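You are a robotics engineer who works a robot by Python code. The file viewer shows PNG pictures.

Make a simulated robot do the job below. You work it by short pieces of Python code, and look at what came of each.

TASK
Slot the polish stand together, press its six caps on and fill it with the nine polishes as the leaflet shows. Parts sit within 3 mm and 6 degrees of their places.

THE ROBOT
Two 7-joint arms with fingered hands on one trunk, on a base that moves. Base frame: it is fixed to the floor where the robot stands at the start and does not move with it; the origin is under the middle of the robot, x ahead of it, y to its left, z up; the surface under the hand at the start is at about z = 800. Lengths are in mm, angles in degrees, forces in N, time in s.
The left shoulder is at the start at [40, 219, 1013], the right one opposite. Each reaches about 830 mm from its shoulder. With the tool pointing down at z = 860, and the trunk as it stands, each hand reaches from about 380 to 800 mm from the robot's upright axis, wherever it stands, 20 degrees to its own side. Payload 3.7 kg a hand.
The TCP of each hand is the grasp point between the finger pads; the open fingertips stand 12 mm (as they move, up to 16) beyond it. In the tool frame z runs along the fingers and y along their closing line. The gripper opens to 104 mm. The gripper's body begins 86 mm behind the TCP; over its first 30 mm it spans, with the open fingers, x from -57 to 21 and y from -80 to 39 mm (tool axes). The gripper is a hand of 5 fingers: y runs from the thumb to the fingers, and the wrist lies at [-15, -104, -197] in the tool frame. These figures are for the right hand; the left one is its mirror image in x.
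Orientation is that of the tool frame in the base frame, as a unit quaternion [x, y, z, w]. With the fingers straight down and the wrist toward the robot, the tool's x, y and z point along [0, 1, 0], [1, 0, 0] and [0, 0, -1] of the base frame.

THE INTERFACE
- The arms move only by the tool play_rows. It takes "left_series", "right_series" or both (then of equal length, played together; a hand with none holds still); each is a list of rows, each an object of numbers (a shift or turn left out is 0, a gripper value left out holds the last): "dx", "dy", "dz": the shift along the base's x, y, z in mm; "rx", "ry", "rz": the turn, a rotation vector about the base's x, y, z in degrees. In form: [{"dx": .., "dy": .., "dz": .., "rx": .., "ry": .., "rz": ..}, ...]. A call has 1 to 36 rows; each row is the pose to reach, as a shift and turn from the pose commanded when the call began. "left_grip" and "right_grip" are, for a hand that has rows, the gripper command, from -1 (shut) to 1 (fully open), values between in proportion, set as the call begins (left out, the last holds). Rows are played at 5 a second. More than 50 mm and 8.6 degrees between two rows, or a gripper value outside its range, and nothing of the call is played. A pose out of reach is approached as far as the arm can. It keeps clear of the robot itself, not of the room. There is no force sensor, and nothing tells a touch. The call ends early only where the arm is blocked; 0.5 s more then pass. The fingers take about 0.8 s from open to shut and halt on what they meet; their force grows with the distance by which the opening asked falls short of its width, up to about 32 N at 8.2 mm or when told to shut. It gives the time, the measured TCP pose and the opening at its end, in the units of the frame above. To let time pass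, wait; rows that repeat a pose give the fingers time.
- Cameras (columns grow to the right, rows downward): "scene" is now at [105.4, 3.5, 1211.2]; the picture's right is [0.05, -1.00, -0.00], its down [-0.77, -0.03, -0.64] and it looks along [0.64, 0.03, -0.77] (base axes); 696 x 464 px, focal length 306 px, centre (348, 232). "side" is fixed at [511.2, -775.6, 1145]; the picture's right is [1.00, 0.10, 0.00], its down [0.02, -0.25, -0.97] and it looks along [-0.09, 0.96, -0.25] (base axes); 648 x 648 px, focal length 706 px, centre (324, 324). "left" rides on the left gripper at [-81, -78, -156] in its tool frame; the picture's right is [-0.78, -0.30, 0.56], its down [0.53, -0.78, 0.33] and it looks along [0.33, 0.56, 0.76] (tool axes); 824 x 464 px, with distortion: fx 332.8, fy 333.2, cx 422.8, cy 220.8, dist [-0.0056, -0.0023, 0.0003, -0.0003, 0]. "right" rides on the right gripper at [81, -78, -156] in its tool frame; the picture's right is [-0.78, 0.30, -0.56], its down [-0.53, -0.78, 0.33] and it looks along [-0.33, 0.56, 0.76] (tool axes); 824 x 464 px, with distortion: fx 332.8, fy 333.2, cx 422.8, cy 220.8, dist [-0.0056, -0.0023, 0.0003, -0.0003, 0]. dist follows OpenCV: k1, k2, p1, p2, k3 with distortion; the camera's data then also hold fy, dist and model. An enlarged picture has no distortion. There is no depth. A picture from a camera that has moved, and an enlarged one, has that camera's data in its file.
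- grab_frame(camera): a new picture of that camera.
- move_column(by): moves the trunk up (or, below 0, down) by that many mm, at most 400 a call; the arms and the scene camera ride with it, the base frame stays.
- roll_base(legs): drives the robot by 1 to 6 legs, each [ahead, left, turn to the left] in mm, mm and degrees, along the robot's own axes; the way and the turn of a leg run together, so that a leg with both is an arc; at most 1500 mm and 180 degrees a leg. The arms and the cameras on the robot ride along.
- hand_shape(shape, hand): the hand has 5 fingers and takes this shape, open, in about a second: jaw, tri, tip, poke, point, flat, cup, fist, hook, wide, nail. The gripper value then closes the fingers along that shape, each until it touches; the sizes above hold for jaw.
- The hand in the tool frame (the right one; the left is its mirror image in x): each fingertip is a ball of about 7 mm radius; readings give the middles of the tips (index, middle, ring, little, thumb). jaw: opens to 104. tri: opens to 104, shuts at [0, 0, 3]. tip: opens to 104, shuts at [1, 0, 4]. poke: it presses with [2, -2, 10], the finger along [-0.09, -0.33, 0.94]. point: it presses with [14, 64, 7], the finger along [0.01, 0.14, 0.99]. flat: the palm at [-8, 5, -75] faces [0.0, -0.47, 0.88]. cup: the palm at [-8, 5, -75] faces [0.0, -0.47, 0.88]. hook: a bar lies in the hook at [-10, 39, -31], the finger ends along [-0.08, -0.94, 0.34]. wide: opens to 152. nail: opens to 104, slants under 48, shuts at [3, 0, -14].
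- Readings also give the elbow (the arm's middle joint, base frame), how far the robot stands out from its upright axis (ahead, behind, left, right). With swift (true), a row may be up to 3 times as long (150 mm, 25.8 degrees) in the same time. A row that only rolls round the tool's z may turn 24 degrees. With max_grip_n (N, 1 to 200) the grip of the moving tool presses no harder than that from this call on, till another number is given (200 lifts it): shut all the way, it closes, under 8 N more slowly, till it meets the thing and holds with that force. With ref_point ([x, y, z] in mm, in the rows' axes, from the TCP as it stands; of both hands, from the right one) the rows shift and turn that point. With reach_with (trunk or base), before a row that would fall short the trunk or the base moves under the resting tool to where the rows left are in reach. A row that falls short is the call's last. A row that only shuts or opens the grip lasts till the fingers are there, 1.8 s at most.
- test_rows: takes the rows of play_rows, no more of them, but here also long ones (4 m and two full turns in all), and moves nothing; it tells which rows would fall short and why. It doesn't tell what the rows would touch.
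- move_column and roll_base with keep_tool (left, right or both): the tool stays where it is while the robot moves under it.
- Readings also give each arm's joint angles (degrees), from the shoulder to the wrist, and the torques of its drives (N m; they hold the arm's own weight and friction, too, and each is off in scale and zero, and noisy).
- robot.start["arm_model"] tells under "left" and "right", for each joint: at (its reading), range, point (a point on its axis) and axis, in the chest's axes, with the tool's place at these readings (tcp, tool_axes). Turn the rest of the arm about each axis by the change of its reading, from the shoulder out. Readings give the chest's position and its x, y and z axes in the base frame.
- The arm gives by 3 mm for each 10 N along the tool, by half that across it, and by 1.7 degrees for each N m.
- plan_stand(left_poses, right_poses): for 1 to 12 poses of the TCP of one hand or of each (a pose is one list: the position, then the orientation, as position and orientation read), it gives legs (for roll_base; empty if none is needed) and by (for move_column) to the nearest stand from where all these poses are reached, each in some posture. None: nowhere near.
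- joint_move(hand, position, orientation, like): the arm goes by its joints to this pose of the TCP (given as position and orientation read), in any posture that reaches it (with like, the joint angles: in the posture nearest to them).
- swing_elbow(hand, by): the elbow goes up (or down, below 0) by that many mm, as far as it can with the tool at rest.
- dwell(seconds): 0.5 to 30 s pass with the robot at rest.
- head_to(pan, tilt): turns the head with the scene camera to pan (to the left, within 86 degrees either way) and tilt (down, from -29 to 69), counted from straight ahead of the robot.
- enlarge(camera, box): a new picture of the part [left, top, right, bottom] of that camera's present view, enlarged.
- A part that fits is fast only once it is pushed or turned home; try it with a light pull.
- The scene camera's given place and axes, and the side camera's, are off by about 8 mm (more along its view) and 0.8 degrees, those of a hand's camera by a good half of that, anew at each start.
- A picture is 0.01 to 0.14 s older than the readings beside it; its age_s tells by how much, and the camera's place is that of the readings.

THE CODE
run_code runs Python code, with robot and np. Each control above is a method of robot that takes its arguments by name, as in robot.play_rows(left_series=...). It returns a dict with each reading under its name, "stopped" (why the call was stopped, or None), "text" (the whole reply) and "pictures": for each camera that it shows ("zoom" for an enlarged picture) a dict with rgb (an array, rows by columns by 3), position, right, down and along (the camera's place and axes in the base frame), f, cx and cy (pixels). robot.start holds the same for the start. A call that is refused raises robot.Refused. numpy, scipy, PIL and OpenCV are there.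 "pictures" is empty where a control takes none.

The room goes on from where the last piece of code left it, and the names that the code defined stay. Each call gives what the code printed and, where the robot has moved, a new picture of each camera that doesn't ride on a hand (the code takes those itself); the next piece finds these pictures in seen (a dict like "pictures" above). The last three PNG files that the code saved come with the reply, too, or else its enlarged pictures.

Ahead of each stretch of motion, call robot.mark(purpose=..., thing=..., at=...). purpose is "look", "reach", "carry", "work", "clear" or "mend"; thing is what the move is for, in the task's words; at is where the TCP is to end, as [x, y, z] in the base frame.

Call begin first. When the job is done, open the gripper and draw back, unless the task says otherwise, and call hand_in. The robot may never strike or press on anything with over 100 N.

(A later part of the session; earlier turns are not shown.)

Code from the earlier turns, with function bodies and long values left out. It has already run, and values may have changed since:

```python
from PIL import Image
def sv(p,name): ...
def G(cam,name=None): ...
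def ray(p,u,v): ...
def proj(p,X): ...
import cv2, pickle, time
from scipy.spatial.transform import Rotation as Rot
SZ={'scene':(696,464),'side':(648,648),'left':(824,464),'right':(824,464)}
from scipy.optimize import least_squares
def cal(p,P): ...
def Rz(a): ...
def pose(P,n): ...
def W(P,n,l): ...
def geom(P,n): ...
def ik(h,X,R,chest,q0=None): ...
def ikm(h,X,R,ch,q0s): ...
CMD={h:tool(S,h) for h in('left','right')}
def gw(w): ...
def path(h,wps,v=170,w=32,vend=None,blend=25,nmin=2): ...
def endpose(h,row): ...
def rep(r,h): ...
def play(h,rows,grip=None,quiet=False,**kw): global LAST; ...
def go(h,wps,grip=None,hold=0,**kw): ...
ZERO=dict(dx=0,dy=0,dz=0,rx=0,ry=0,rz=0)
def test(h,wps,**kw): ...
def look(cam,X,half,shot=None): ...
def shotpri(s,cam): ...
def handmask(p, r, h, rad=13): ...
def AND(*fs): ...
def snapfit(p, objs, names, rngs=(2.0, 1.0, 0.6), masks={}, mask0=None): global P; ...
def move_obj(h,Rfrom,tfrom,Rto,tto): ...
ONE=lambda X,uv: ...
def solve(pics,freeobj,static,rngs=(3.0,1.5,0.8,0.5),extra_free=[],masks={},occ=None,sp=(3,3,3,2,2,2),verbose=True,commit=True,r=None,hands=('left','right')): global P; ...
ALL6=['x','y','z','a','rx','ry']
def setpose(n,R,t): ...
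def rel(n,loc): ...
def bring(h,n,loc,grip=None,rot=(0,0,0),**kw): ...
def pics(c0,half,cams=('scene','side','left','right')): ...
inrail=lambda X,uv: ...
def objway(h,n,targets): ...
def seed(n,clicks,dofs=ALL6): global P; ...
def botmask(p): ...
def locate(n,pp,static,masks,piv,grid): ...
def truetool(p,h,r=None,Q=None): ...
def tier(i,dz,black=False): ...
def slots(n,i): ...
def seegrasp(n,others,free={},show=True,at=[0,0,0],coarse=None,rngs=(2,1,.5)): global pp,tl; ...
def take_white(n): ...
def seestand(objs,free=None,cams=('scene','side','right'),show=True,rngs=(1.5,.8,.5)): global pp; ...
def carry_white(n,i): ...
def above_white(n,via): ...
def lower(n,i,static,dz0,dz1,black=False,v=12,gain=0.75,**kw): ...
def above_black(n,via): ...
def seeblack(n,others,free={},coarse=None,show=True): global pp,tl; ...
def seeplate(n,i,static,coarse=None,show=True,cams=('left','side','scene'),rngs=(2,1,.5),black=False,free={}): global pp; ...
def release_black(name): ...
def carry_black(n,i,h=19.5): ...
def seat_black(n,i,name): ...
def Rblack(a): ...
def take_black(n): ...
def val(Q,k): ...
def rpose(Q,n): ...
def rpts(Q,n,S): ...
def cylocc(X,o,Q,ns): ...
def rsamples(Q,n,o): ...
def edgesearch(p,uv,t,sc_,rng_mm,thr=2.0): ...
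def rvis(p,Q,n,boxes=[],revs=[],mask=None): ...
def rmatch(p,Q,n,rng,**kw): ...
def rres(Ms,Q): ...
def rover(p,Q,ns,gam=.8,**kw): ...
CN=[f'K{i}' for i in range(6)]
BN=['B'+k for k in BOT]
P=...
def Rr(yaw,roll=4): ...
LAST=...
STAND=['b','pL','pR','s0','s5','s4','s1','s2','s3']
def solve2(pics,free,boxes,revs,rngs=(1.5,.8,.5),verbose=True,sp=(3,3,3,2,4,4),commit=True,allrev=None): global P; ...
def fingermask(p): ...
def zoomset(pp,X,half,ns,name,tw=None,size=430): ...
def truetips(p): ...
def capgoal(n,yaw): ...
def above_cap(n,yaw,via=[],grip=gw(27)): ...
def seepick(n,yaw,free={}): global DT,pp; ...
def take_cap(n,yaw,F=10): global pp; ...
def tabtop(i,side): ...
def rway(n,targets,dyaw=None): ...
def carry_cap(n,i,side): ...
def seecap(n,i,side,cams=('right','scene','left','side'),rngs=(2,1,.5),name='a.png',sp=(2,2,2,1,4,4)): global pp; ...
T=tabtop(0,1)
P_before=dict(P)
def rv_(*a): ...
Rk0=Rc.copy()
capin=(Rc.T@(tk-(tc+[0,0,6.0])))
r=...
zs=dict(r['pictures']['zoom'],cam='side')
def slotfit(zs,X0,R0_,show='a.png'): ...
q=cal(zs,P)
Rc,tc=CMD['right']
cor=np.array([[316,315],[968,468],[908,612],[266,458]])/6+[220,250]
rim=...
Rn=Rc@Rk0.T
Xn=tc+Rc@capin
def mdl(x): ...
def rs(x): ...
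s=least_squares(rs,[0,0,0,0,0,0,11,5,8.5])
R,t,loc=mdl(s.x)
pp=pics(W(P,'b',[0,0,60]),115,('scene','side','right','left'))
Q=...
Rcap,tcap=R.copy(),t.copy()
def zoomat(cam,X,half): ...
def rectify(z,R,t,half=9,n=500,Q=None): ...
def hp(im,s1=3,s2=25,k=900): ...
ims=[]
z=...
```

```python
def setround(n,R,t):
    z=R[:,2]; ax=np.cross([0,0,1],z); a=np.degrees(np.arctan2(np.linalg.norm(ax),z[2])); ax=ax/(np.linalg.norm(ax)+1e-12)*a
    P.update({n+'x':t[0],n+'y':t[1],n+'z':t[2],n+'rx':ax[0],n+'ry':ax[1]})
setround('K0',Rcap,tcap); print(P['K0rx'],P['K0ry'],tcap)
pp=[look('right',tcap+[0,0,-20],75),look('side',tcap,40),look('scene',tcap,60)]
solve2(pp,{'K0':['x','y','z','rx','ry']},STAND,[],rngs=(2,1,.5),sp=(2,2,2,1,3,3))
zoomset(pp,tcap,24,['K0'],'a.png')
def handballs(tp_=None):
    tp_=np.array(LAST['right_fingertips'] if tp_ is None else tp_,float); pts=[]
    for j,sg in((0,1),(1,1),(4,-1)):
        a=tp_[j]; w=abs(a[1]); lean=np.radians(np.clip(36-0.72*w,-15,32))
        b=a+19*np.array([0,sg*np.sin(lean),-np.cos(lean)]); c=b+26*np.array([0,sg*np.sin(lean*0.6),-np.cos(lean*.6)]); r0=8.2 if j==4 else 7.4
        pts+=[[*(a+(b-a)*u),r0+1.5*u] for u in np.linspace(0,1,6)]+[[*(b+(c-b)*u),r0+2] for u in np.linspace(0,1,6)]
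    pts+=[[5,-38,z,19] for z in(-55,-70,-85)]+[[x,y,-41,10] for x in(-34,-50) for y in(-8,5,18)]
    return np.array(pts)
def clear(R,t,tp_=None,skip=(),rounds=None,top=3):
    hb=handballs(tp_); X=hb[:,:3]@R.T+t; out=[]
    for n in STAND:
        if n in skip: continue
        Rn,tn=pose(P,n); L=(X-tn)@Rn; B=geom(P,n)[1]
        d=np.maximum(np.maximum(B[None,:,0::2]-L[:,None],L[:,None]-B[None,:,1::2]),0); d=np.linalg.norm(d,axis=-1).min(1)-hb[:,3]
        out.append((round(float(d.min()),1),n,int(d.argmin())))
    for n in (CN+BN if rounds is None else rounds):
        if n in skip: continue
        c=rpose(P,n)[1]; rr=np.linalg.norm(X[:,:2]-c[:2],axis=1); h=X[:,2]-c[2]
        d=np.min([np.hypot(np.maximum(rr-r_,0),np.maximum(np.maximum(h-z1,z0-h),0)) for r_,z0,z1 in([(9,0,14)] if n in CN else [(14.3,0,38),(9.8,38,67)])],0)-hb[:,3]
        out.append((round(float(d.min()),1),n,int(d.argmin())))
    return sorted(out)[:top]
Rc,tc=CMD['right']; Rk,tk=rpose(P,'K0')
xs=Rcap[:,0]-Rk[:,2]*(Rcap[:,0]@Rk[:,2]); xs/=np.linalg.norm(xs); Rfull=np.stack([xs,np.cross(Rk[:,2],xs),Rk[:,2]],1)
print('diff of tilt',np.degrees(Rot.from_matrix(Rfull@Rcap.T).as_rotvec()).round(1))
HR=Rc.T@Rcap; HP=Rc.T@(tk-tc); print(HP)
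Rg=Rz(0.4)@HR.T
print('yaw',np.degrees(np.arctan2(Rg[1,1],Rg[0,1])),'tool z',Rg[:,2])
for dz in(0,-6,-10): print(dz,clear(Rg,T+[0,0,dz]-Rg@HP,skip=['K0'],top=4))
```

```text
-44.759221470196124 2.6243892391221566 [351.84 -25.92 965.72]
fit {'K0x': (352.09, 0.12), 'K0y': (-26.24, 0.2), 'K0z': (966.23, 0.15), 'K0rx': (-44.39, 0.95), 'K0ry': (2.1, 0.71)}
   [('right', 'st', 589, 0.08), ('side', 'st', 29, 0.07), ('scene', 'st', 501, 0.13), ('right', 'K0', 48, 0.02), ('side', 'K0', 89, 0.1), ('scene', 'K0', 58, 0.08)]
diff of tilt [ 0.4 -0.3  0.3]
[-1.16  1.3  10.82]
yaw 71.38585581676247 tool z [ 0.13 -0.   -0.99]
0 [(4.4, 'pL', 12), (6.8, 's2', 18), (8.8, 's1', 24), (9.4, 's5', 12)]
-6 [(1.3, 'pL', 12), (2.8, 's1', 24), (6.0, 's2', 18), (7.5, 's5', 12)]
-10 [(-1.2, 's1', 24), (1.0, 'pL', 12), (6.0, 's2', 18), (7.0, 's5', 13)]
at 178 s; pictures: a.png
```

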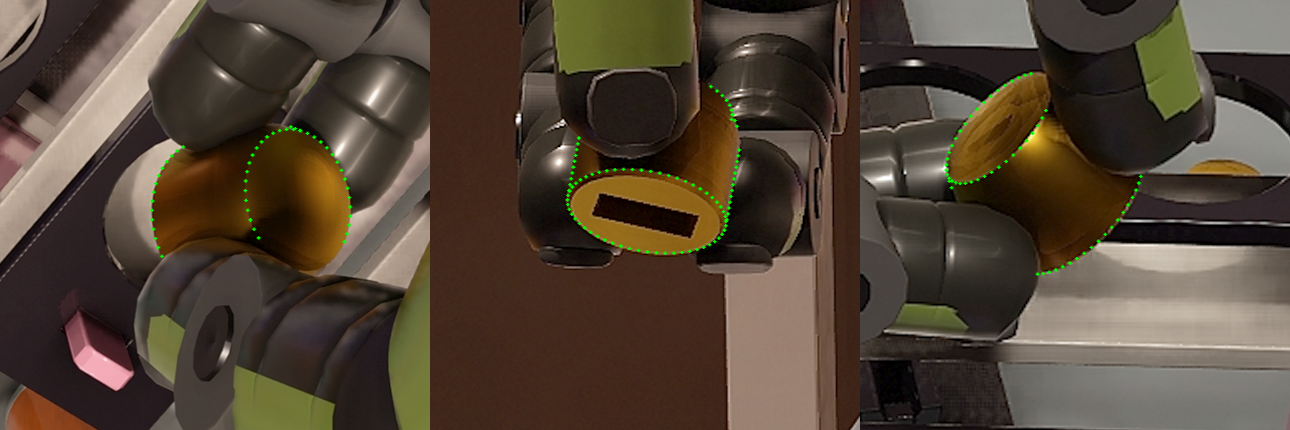

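```python
T=tabtop(0,1)+[0,0.1,0]
def capTCP(X,Rg): return np.array(X)-Rg@HP
robot.mark(purpose='carry',thing='gold cap to its tab',at=capTCP(T+[0,0,2],Rg).tolist())
go('right',[(capTCP([T[0]-4,T[1]-6,935],Rg),Rg),(capTCP(T+[0,0,20],Rg),Rg),(capTCP(T+[0,0,2.5],Rg),Rg)],v=100,w=36,blend=15)
setround('K0',np.eye(3),T+[0,0,2.5])
d=seecap('K0',0,1,cams=('right','scene','side'),rngs=(3,2,1,.5))
```

```text
right t 181.2 pos [343.6  50.6 878.2] err [-0.5 -0.2  0.2] rot [-0.17 -0.12 -0.06] w 10.3 q [96.0, 26.0, -86.0, 110.0, 81.0, -58.0, 15.0] chest [-81.7, 0.6, 1010.9]  
fit {'K0x': (345.09, 0.16), 'K0y': (50.86, 0.23), 'K0z': (867.23, 0.12), 'K0rx': (1.47, 1.09), 'K0ry': (-3.37, 0.73)}
   [('right', 'st', 190, 0.08), ('scene', 'st', 439, 0.16), ('side', 'st', 444, 0.14), ('right', 'K0', 48, 0.03), ('scene', 'K0', 57, 0.04), ('side', 'K0', 60, 0.06)]
cap foot from tab top [-2.01 -0.67  2.24] tilt 1.5 -3.4
at 181 s; pictures: scene, side, a.png
```

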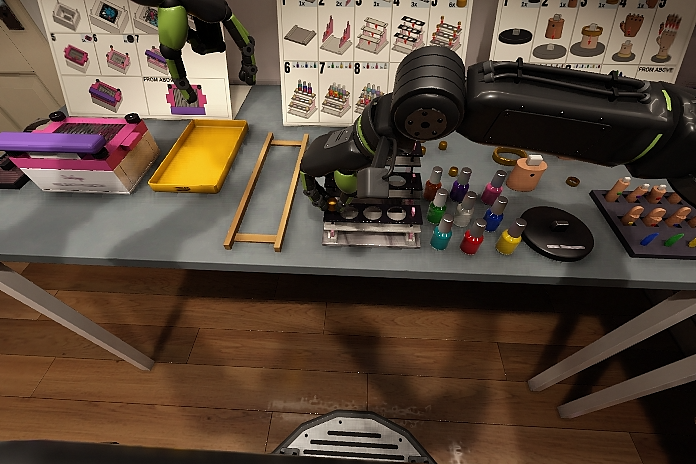

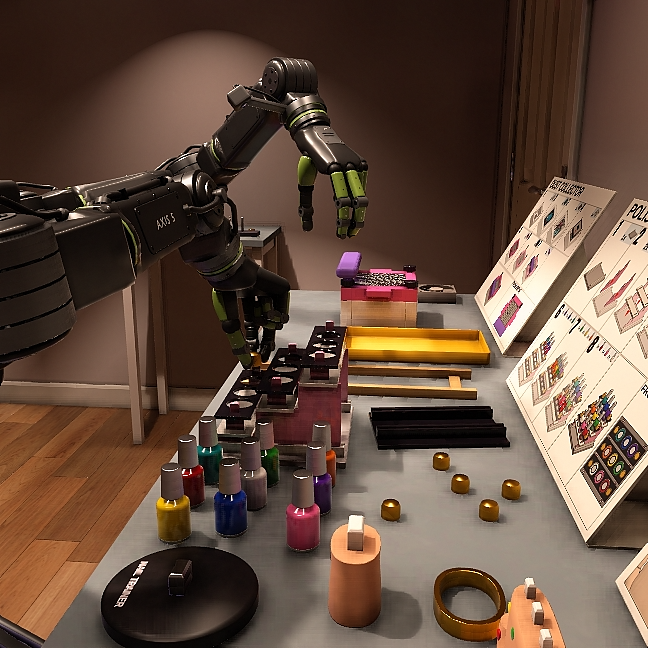

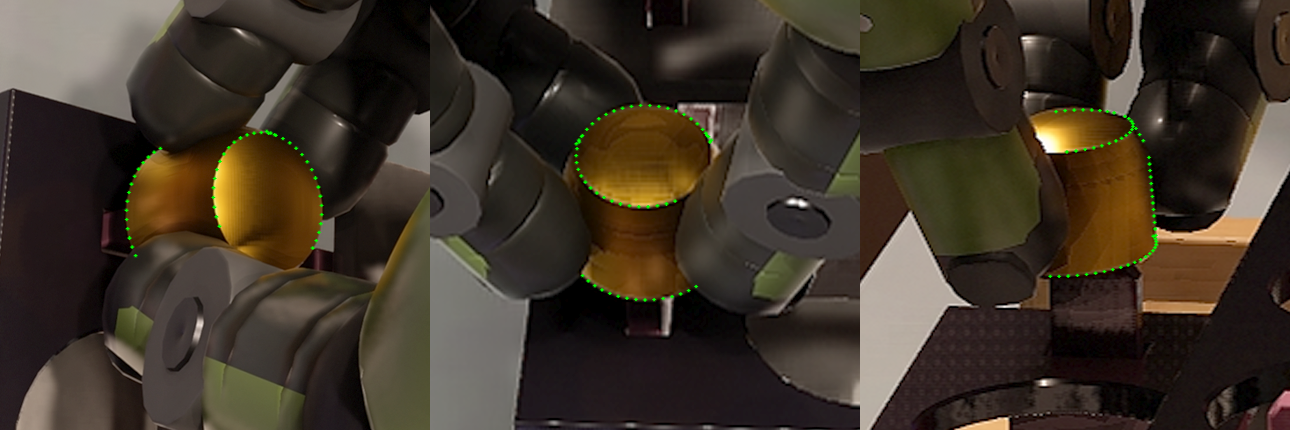

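```python
P['K0rx']*=0.6; P['K0ry']*=0.8
wp=rway('K0',[T+[-0.1,-0.1,1.0]])
go('right',wp,v=15,w=10,nmin=3)
d=seecap('K0',0,1,cams=('right','scene','side'),rngs=(1.5,1,.5))
```

```text
right t 182.2 pos [346.9  51.7 877.5] err [0.3 0.1 0.7] rot [-0.13 -0.11  0.03] w 10.4 q [96.0, 25.0, -85.0, 107.0, 85.0, -59.0, 12.0] chest [-81.8, 0.8, 1010.9]  
fit {'K0x': (348.02, 0.17), 'K0y': (51.71, 0.23), 'K0z': (866.05, 0.12), 'K0rx': (-0.05, 1.05), 'K0ry': (-0.9, 0.71)}
   [('right', 'st', 198, 0.08), ('scene', 'st', 510, 0.16), ('side', 'st', 436, 0.14), ('right', 'K0', 50, 0.04), ('scene', 'K0', 60, 0.05), ('side', 'K0', 57, 0.09)]
cap foot from tab top [0.92 0.18 1.06] tilt -0.0 -0.9
at 182 s; pictures: scene, side, a.png
```

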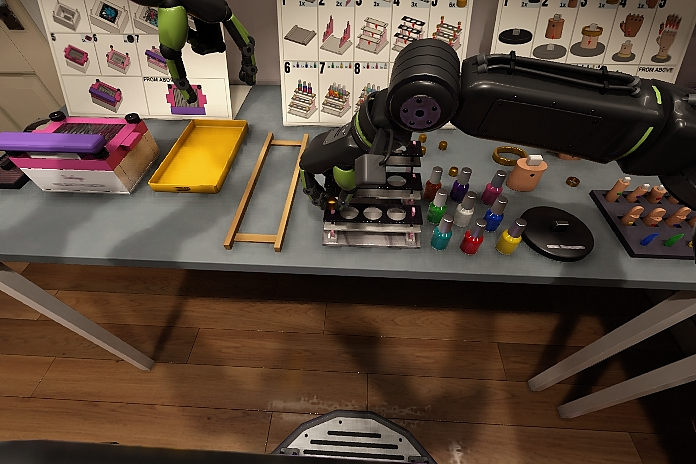

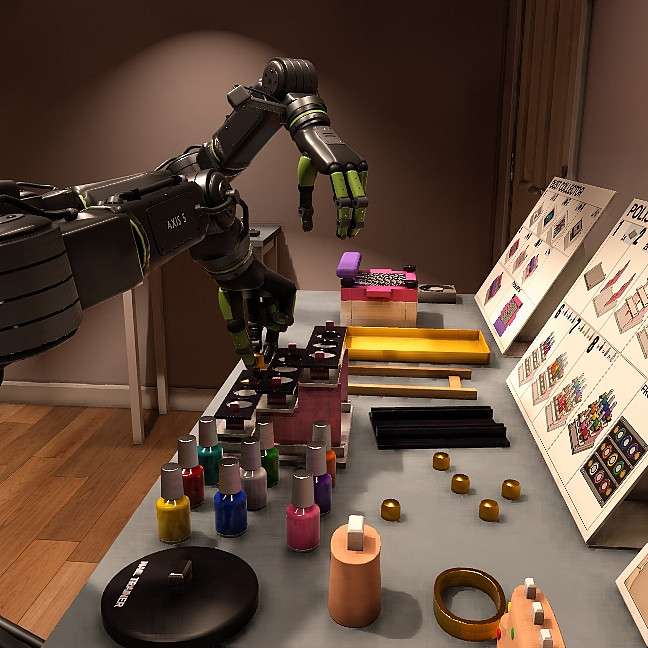

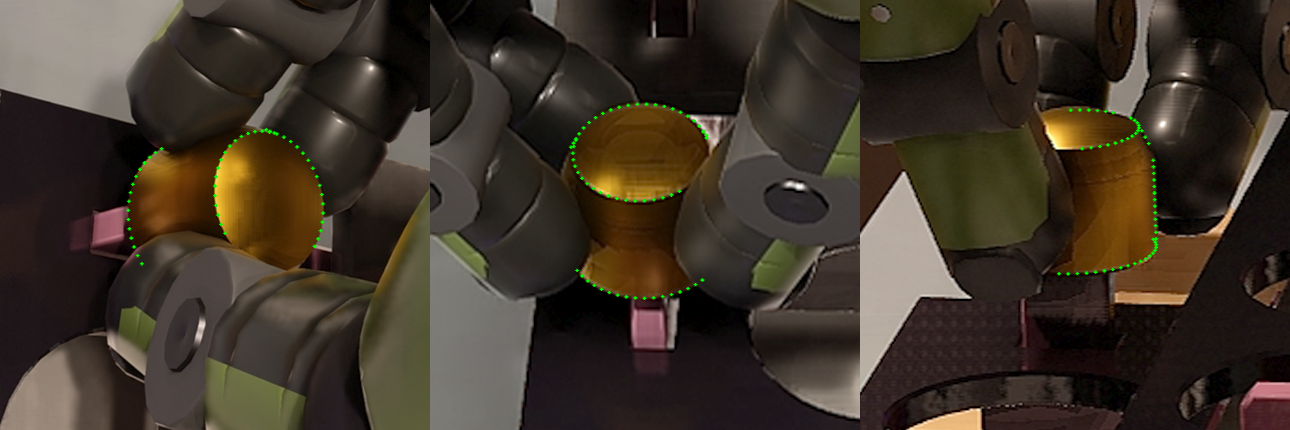

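```python
P['K0rx']=0; P['K0ry']*=0.5
wp=rway('K0',[T+[0.25,0,0],T+[0.25,0,-6]])
robot.mark(purpose='work',thing='press gold cap onto its tab',at=wp[-1][0].tolist())
go('right',wp,v=12,w=10,nmin=4,blend=0.5)
print(LAST['right_fingertips'],LAST['right_joint torques'])
P['K0z']+=max(0,LAST['right_position'][2]-CMD['right'][1][2]-0.7)
d=seecap('K0',0,1,cams=('right','scene','side'),rngs=(2,1,.5))
```

```text
right t 183.7 pos [346.   51.1 870.6] err [ 0.  -0.5  0.8] rot [-0.04  0.    0.14] w 10.9 q [96.0, 25.0, -85.0, 107.0, 85.0, -59.0, 12.0] chest [-81.8, 0.8, 1010.9]  
[[8.9, 10.2, 2.9], [-8.8, 11.0, 3.2], [-25.1, -4.7, -66.0], [-37.1, -6.1, -70.9], [-0.8, -12.1, 3.1]] [13.95, -0.18, 6.26, -0.61, -0.34, 0.71, 0.0]
fit {'K0x': (347.26, 0.16), 'K0y': (51.28, 0.24), 'K0z': (859.96, 0.11), 'K0rx': (0.08, 1.08), 'K0ry': (-0.07, 0.69)}
   [('right', 'st', 188, 0.09), ('scene', 'st', 487, 0.17), ('side', 'st', 421, 0.14), ('right', 'K0', 51, 0.02), ('scene', 'K0', 60, 0.04), ('side', 'K0', 56, 0.04)]
cap foot from tab top [ 0.16 -0.26 -5.03] tilt 0.1 -0.1
at 184 s; pictures: scene, side, a.png
```

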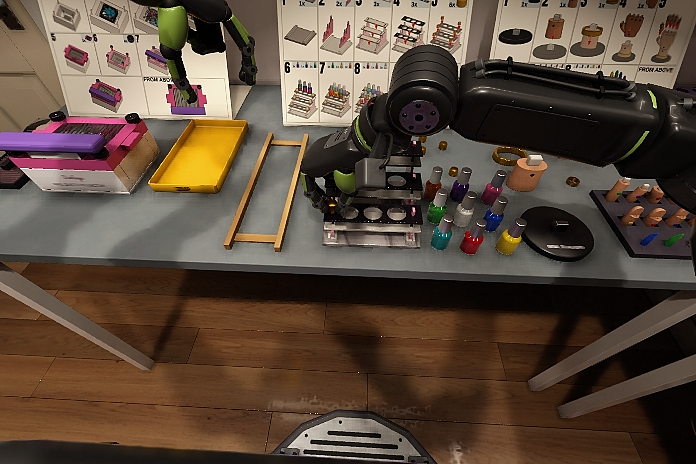

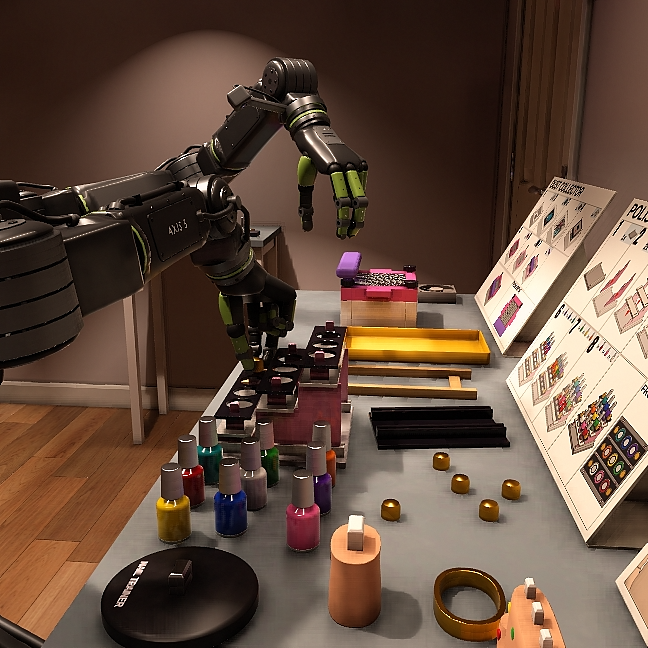

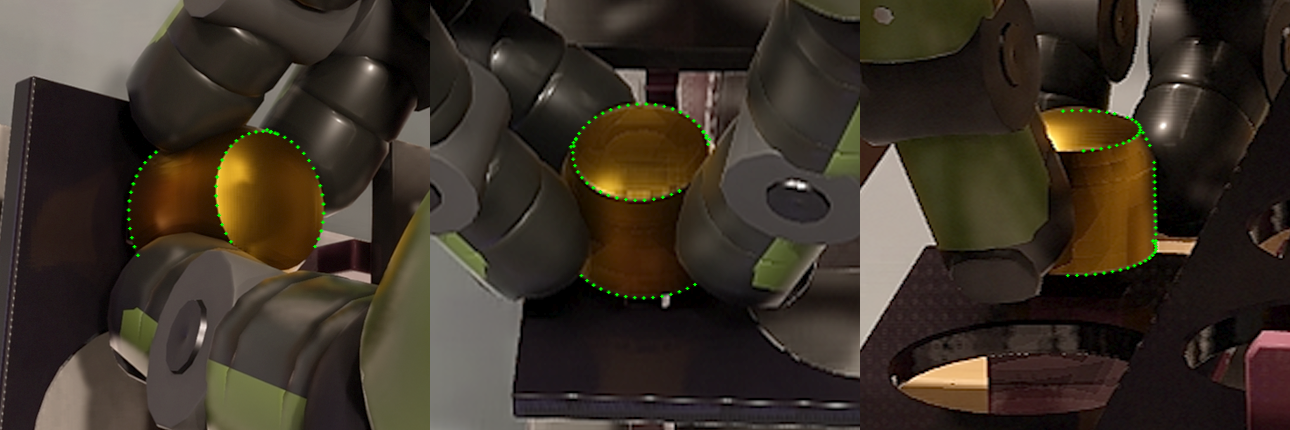

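```python
t=CMD['right'][1].copy()
go('right',[(t+[0,0.1,-7.0],None)],v=12,nmin=4)
print(LAST['right_fingertips'],LAST['right_joint torques'])
P['K0z']=859.96+(LAST['right_position'][2]-870.6)+0.3
d=seecap('K0',0,1,cams=('right','scene','side'),rngs=(2,1,.5))
```

```text
right t 184.9 pos [345.8  52.  868. ] err [-0.2  0.3  5.2] rot [ 0.19 -0.03  0.15] w 10.7 q [95.0, 25.0, -86.0, 107.0, 84.0, -59.0, 12.0] chest [-82.8, 0.4, 1009.1]  
[[8.0, 8.9, 2.7], [-8.8, 11.0, 3.2], [-25.1, -4.7, -66.0], [-37.1, -6.1, -70.9], [-0.2, -12.5, 2.6]] [10.73, 0.85, 2.88, -1.23, -0.47, -0.03, -0.14]
fit {'K0x': (347.39, 0.17), 'K0y': (52.19, 0.28), 'K0z': (857.31, 0.12), 'K0rx': (-0.77, 1.26), 'K0ry': (-0.64, 0.74)}
   [('right', 'st', 174, 0.12), ('scene', 'st', 445, 0.18), ('side', 'st', 355, 0.25), ('right', 'K0', 48, 0.08), ('scene', 'K0', 52, 0.06), ('side', 'K0', 59, 0.08)]
cap foot from tab top [ 0.29  0.65 -7.68] tilt -0.8 -0.6
at 185 s; pictures: scene, side, a.png
```

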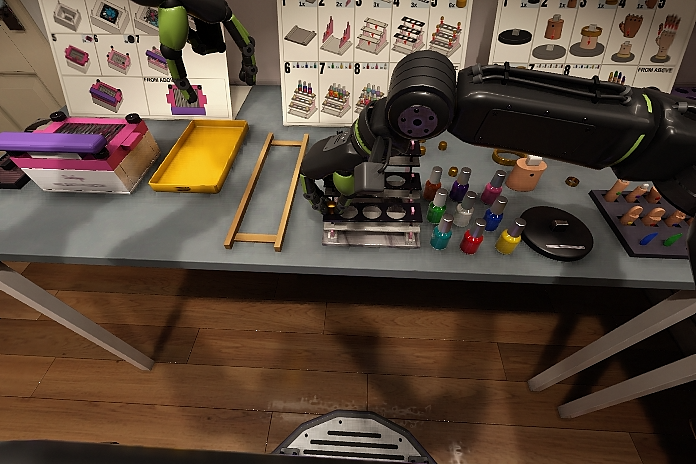

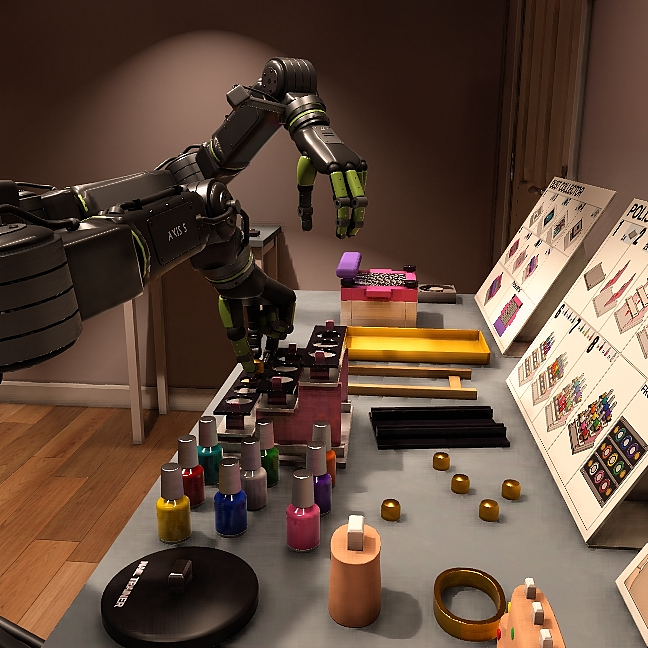

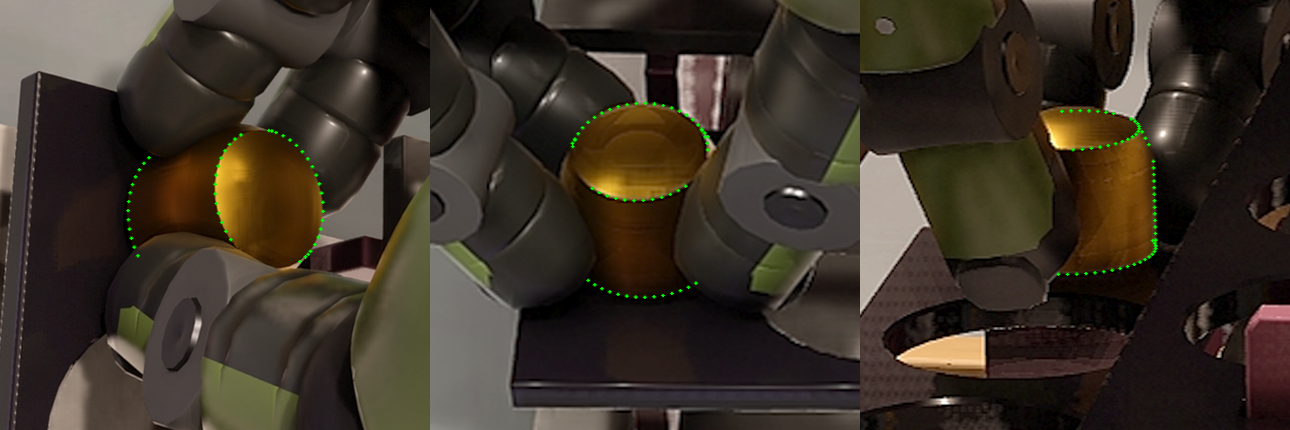

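```python
t=CMD['right'][1].copy()
robot.mark(purpose='work',thing='press gold cap home',at=(t+[0,0,22]).tolist())
go('right',[(t+[0,-0.3,5],None)],v=15,nmin=2)
play('right',[ZERO,ZERO,dict(ZERO,dz=4),dict(ZERO,dz=12),dict(ZERO,dz=17)],grip=gw(25))
print(LAST['right_fingertips'])
d=seecap('K0',0,1,cams=('right','scene','side'),rngs=(3,2,1,.5))
```

```text
right t 185.9 pos [345.9  52.8 869.8] err [-0.1  1.4  2. ] rot [-0.02  0.12  0.14] w 10.2 q [95.0, 25.0, -86.0, 107.0, 84.0, -59.0, 12.0] chest [-82.5, 0.2, 1010.1]  
right t 187.9 pos [345.8  53.  885.1] err [-0.2  1.6  0.3] rot [-0.03  0.    0.03] w 25.6 q [98.0, 25.0, -85.0, 106.0, 87.0, -60.0, 12.0] chest [-81.9, 0.6, 1008.5]  
[[8.5, 20.0, 4.0], [-9.3, 19.6, 3.2], [-24.4, -7.0, -55.5], [-37.2, -8.2, -61.9], [0.3, -20.8, 3.9]]
fit {'K0x': (347.35, 0.12), 'K0y': (51.47, 0.13), 'K0z': (857.63, 0.1), 'K0rx': (0.38, 0.61), 'K0ry': (-0.27, 0.59)}
   [('right', 'st', 231, 0.13), ('scene', 'st', 564, 0.17), ('side', 'st', 425, 0.2), ('right', 'K0', 87, 0.04), ('scene', 'K0', 110, 0.08), ('side', 'K0', 94, 0.06)]
cap foot from tab top [ 0.25 -0.06 -7.36] tilt 0.4 -0.3
at 188 s; pictures: scene, side, a.png
```

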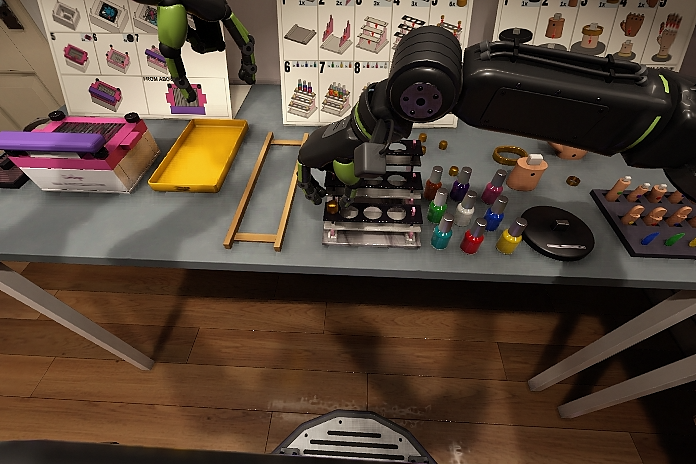

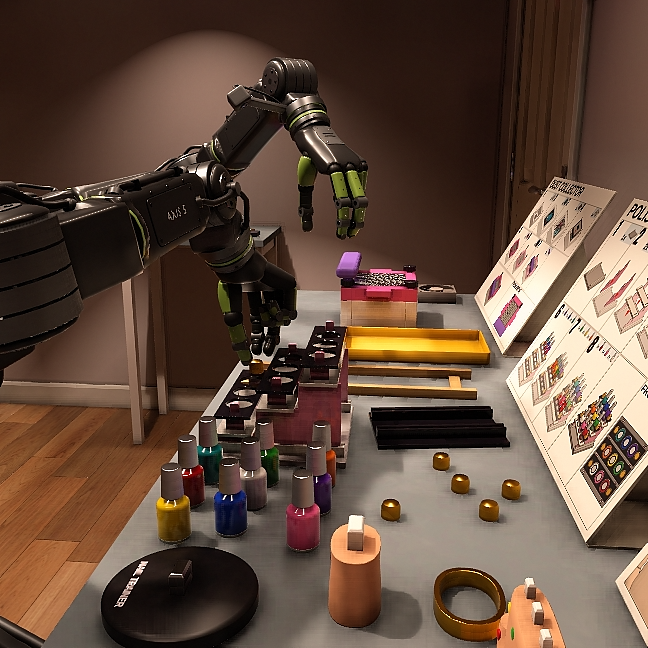

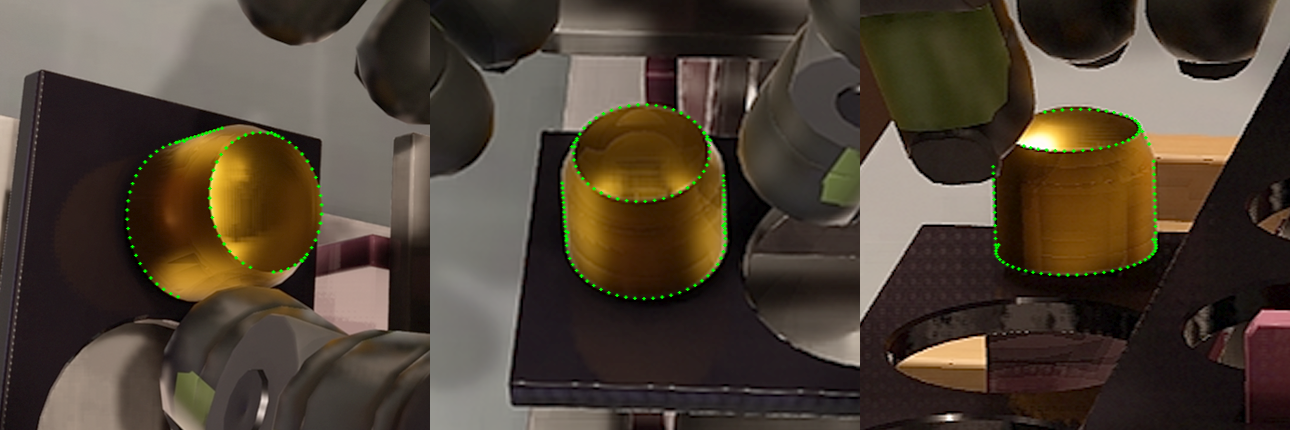

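```python
play('right',[dict(ZERO,dz=2.5,dy=-0.5),dict(ZERO,dz=3,dy=-1),dict(ZERO,dz=3,dy=-1)],grip=-1,max_grip_n=20)
print(LAST['right_fingertips'])
d=seecap('K0',0,1,cams=('right','scene','side'),rngs=(1,.5),name=None)
R_,t_,tw=truetips(pp[0]); print((tw-rpose(P,'K0')[1]-[0,0,14]).round(1))
zoomset(pp,rpose(P,'K0')[1]+[0,0,12],28,['K0'],'a.png',tw)
def standcheck(cams=('scene','side','right','left'),commit=False,extra=[]):
    pq=pics(W(P,'b',[0,0,60]),115,cams)
    Q=solve2(pq,{'b':['x','y','a'],'pL':ALL6,'pR':ALL6,'s1':ALL6,'s2':ALL6,'s3':ALL6,'s0':['x','y'],'s5':['x','y'],'s4':['x','y']},STAND,extra,rngs=(2,1,.6),commit=commit,verbose=False)
    for n in STAND: print(n,[round(Q.get(n+s,0)-P_before.get(n+s,0),2) for s in ALL6])
    return Q
Q=standcheck(); Image.open('a.png').save('b.png')
```

```text
right t 189.0 pos [345.5  51.7 887.4] err [-0.5  1.3 -0.4] rot [-0.03  0.    0.03] w 0.4 q [98.0, 25.0, -85.0, 106.0, 88.0, -60.0, 12.0] chest [-81.8, 0.6, 1008.5]  
[[8.8, 5.7, 3.9], [-8.3, 6.0, 4.7], [-24.4, -7.0, -55.5], [-37.2, -8.2, -61.9], [-0.2, -9.1, 2.6]]
fit {'K0x': (347.32, 0.13), 'K0y': (51.45, 0.13), 'K0z': (857.64, 0.11), 'K0rx': (0.34, 0.8), 'K0ry': (-0.16, 0.65)}
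   [('right', 'st', 173, 0.13), ('scene', 'st', 525, 0.18), ('side', 'st', 426, 0.2), ('right', 'K0', 59, 0.18), ('scene', 'K0', 71, 0.09), ('side', 'K0', 105, 0.06)]
cap foot from tab top [ 0.22 -0.08 -7.35] tilt 0.3 -0.2
true-cmd [ 0.44  1.16 -0.01] [-0.   -0.02 -0.02]
[[-7.1  8.2 11.5]
 [ 9.2  3.  12.2]
 [-3.4 -8.7 13.5]]
b [0.03, 0.03, 0, 0.05, 0, 0]
pL [-0.13, 0.08, 0.17, 0.17, -0.01, 0.11]
pR [-0.13, -0.04, 0.21, -0.02, -0.14, -0.05]
s0 [0.06, 0.06, 0.0, 0.0, 0.0, 0.0]
s5 [0.03, -0.04, 0.0, 0.0, 0.0, 0.0]
s4 [0.03, 0.1, 0.0, 0.0, 0.0, 0.0]
s1 [-0.29, 0.36, 0.02, -0.18, -0.22, 0.86]
s2 [-0.11, 0.15, 0.14, -0.15, -0.15, 0.12]
s3 [-0.17, 0.23, 0.23, -0.04, 0.04, 0.04]
at 189 s; pictures: scene, side, a.png, b.png
```

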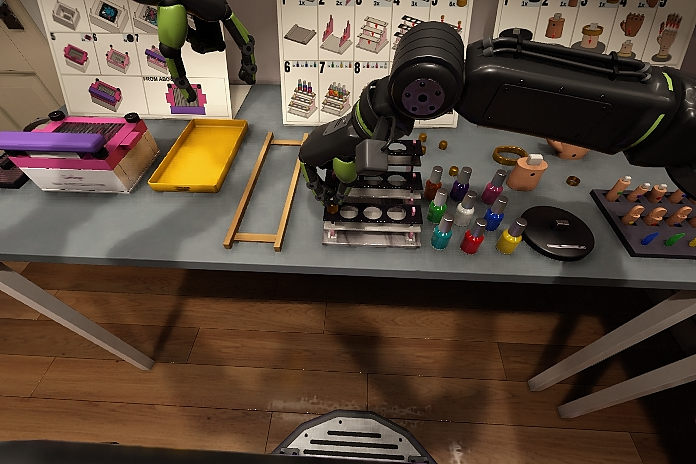

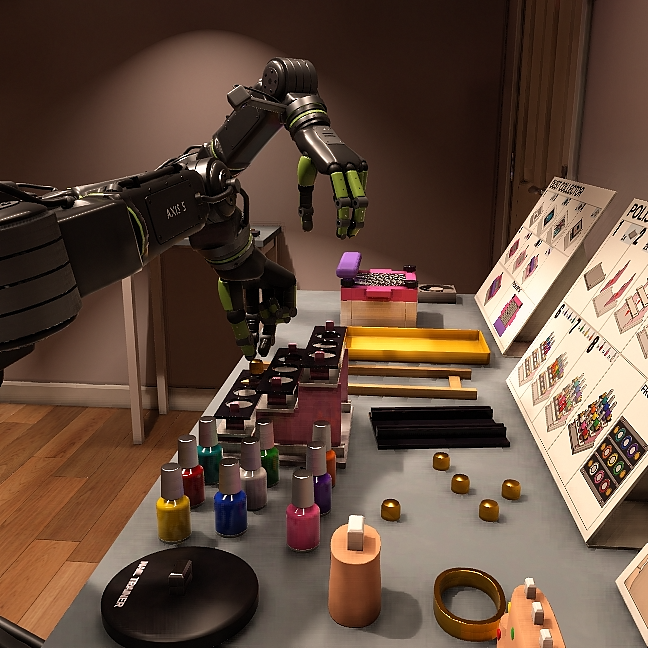

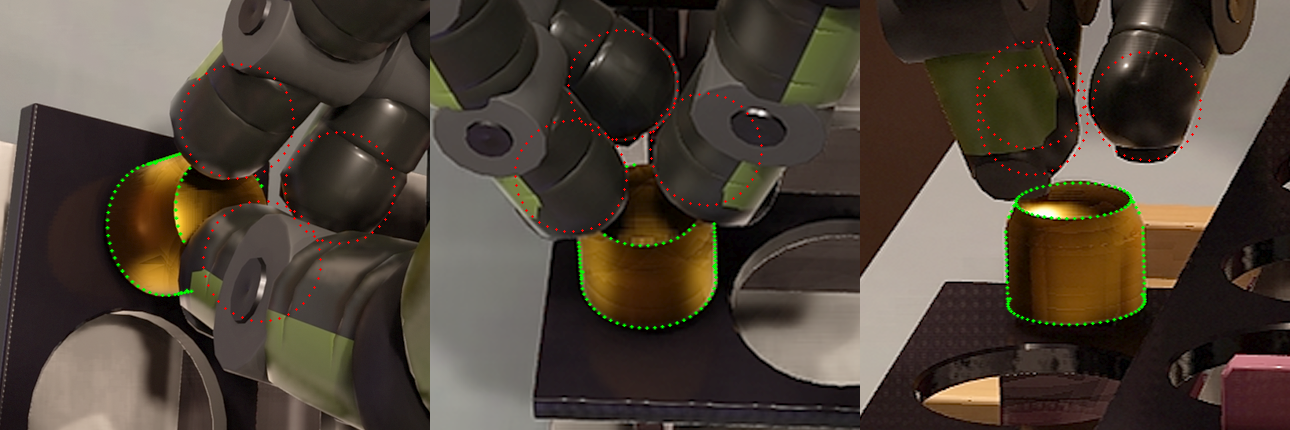

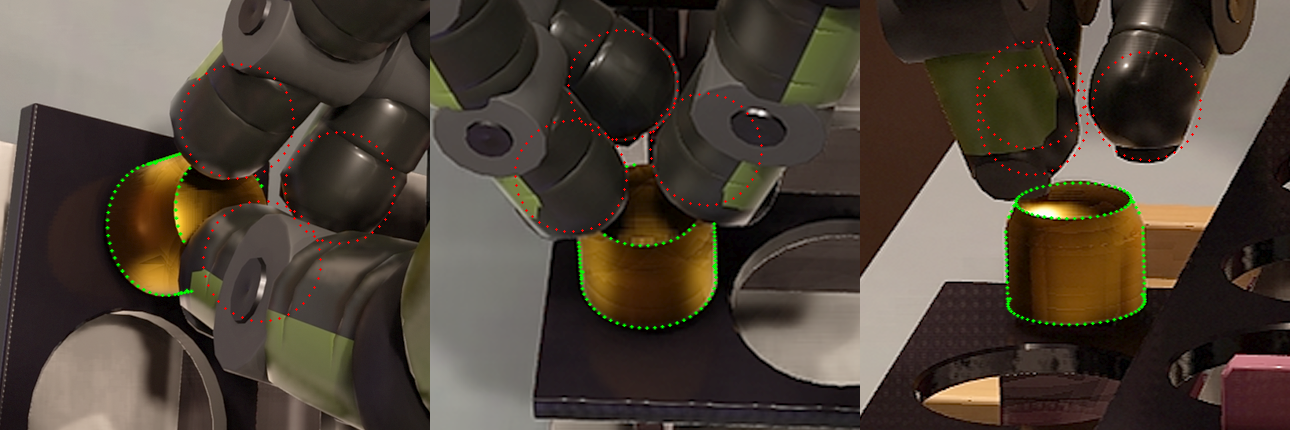

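```python
t=CMD['right'][1].copy()
go('right',[(t+[0.3,-0.8,-6],None),(t+[0.3,-1.8,-14],None)],v=15,blend=1,nmin=4)
print(LAST['right_fingertips'],LAST['right_joint torques'])
P['K0z']=856
d=seecap('K0',0,1,cams=('right','scene','side'),rngs=(2,1,.5),name=None)
R_,t_,tw=truetips(pp[0]); print((tw-rpose(P,'K0')[1]-[0,0,14]).round(1))
zoomset(pp,rpose(P,'K0')[1]+[0,0,8],28,['K0'],'a.png')
```

```text
right t 190.7 pos [345.9  50.  881.9] err [-0.4  1.4  8.1] rot [ 0.47 -0.43  0.06] w 0.1 q [97.0, 25.0, -85.0, 107.0, 86.0, -59.0, 12.0] chest [-83.6, 0.8, 1009.9]  
[[11.7, -0.7, 3.2], [-9.7, 0.9, 4.2], [-25.7, -4.9, -65.2], [-36.8, -5.9, -70.1], [-0.1, 1.1, 0.0]] [8.5, -0.45, 0.41, -0.18, -0.14, -0.59, -0.13]
fit {'K0x': (347.51, 0.2), 'K0y': (53.08, 0.2), 'K0z': (856.56, 0.21), 'K0rx': (1.41, 1.05), 'K0ry': (-4.76, 1.35)}
   [('right', 'st', 151, 0.12), ('scene', 'st', 464, 0.18), ('side', 'st', 347, 0.36), ('right', 'K0', 47, 0.19), ('scene', 'K0', 57, 0.29), ('side', 'K0', 70, 0.24)]
cap foot from tab top [ 0.41  1.55 -8.43] tilt 1.4 -4.8
true-cmd [0.46 1.9  8.31] [ 0.5  -0.47  0.06]
[[-11.7   0.4   7.3]
 [  9.   -4.9   8.2]
 [ -0.3  -1.6  11.5]]
at 191 s; pictures: scene, side, a.png
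```

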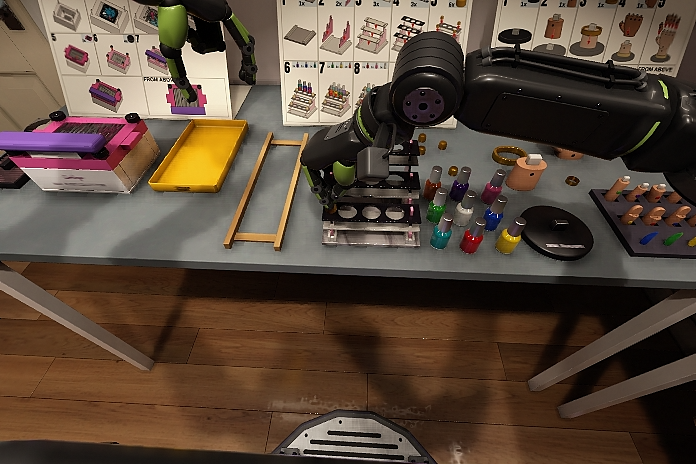

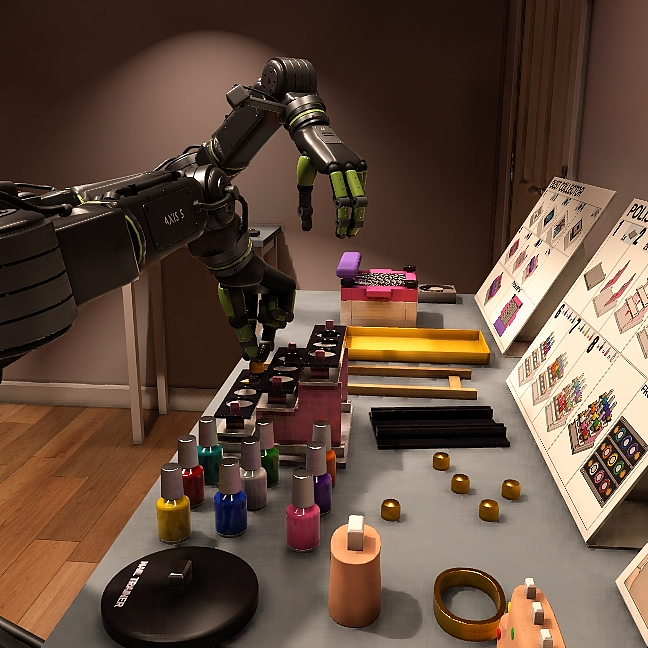

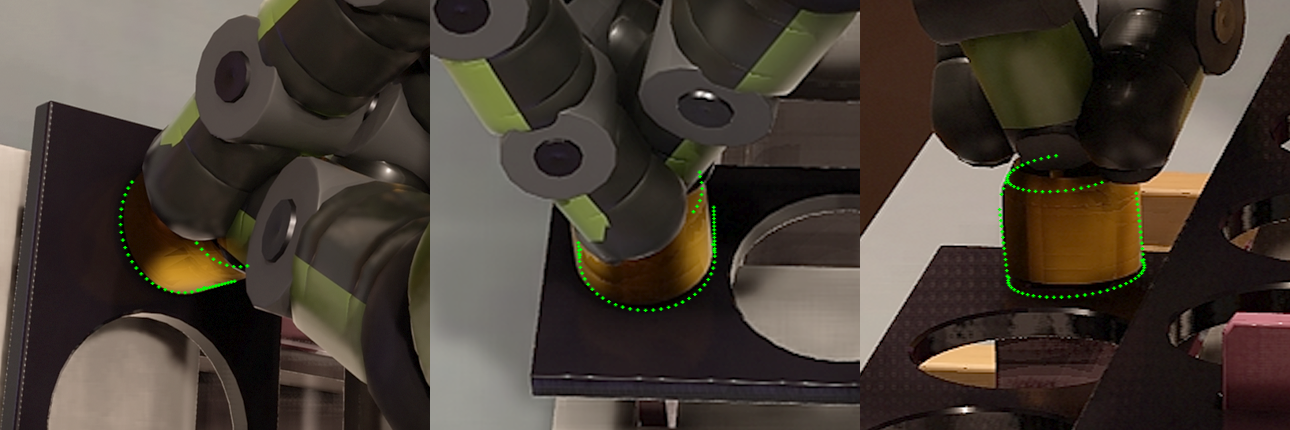

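```python
P.update(K0z=857.5,K0rx=0,K0ry=0,K0y=52.8)
d=seecap('K0',0,1,cams=('right','scene','side'),rngs=(1,.6,.4),name=None,sp=(2,2,2,1,1.5,1.5))
zoomset(pp,rpose(P,'K0')[1]+[0,0,8],20,['K0'],'a.png')
ims=[]
for cam,box in(('side',[510,360,570,420]),('side',[535,385,595,445]),('side',[555,410,615,470]),('scene',[283,75,328,105])):
    z=robot.enlarge(camera=cam,box=box)['pictures']['zoom']['rgb']
    ims.append(cv2.resize(z,(700,700 if cam=='side' else 700),interpolation=cv2.INTER_CUBIC))
Image.fromarray(np.vstack([np.hstack(ims[:2]),np.hstack(ims[2:])])).save('b.png')
sv(G('left'),'c.png') if 0 else Image.fromarray(G('left')['rgb']).save('c.png')
```

```text
fit {'K0x': (347.0, 0.14), 'K0y': (53.42, 0.15), 'K0z': (857.61, 0.14), 'K0rx': (-1.49, 0.87), 'K0ry': (-0.09, 0.89)}
   [('right', 'st', 159, 0.12), ('scene', 'st', 457, 0.17), ('side', 'st', 351, 0.36), ('right', 'K0', 42, 0.06), ('scene', 'K0', 54, 0.07), ('side', 'K0', 79, 0.07)]
cap foot from tab top [-0.1   1.89 -7.38] tilt -1.5 -0.1
at 191 s; pictures: a.png, b.png, c.png
```

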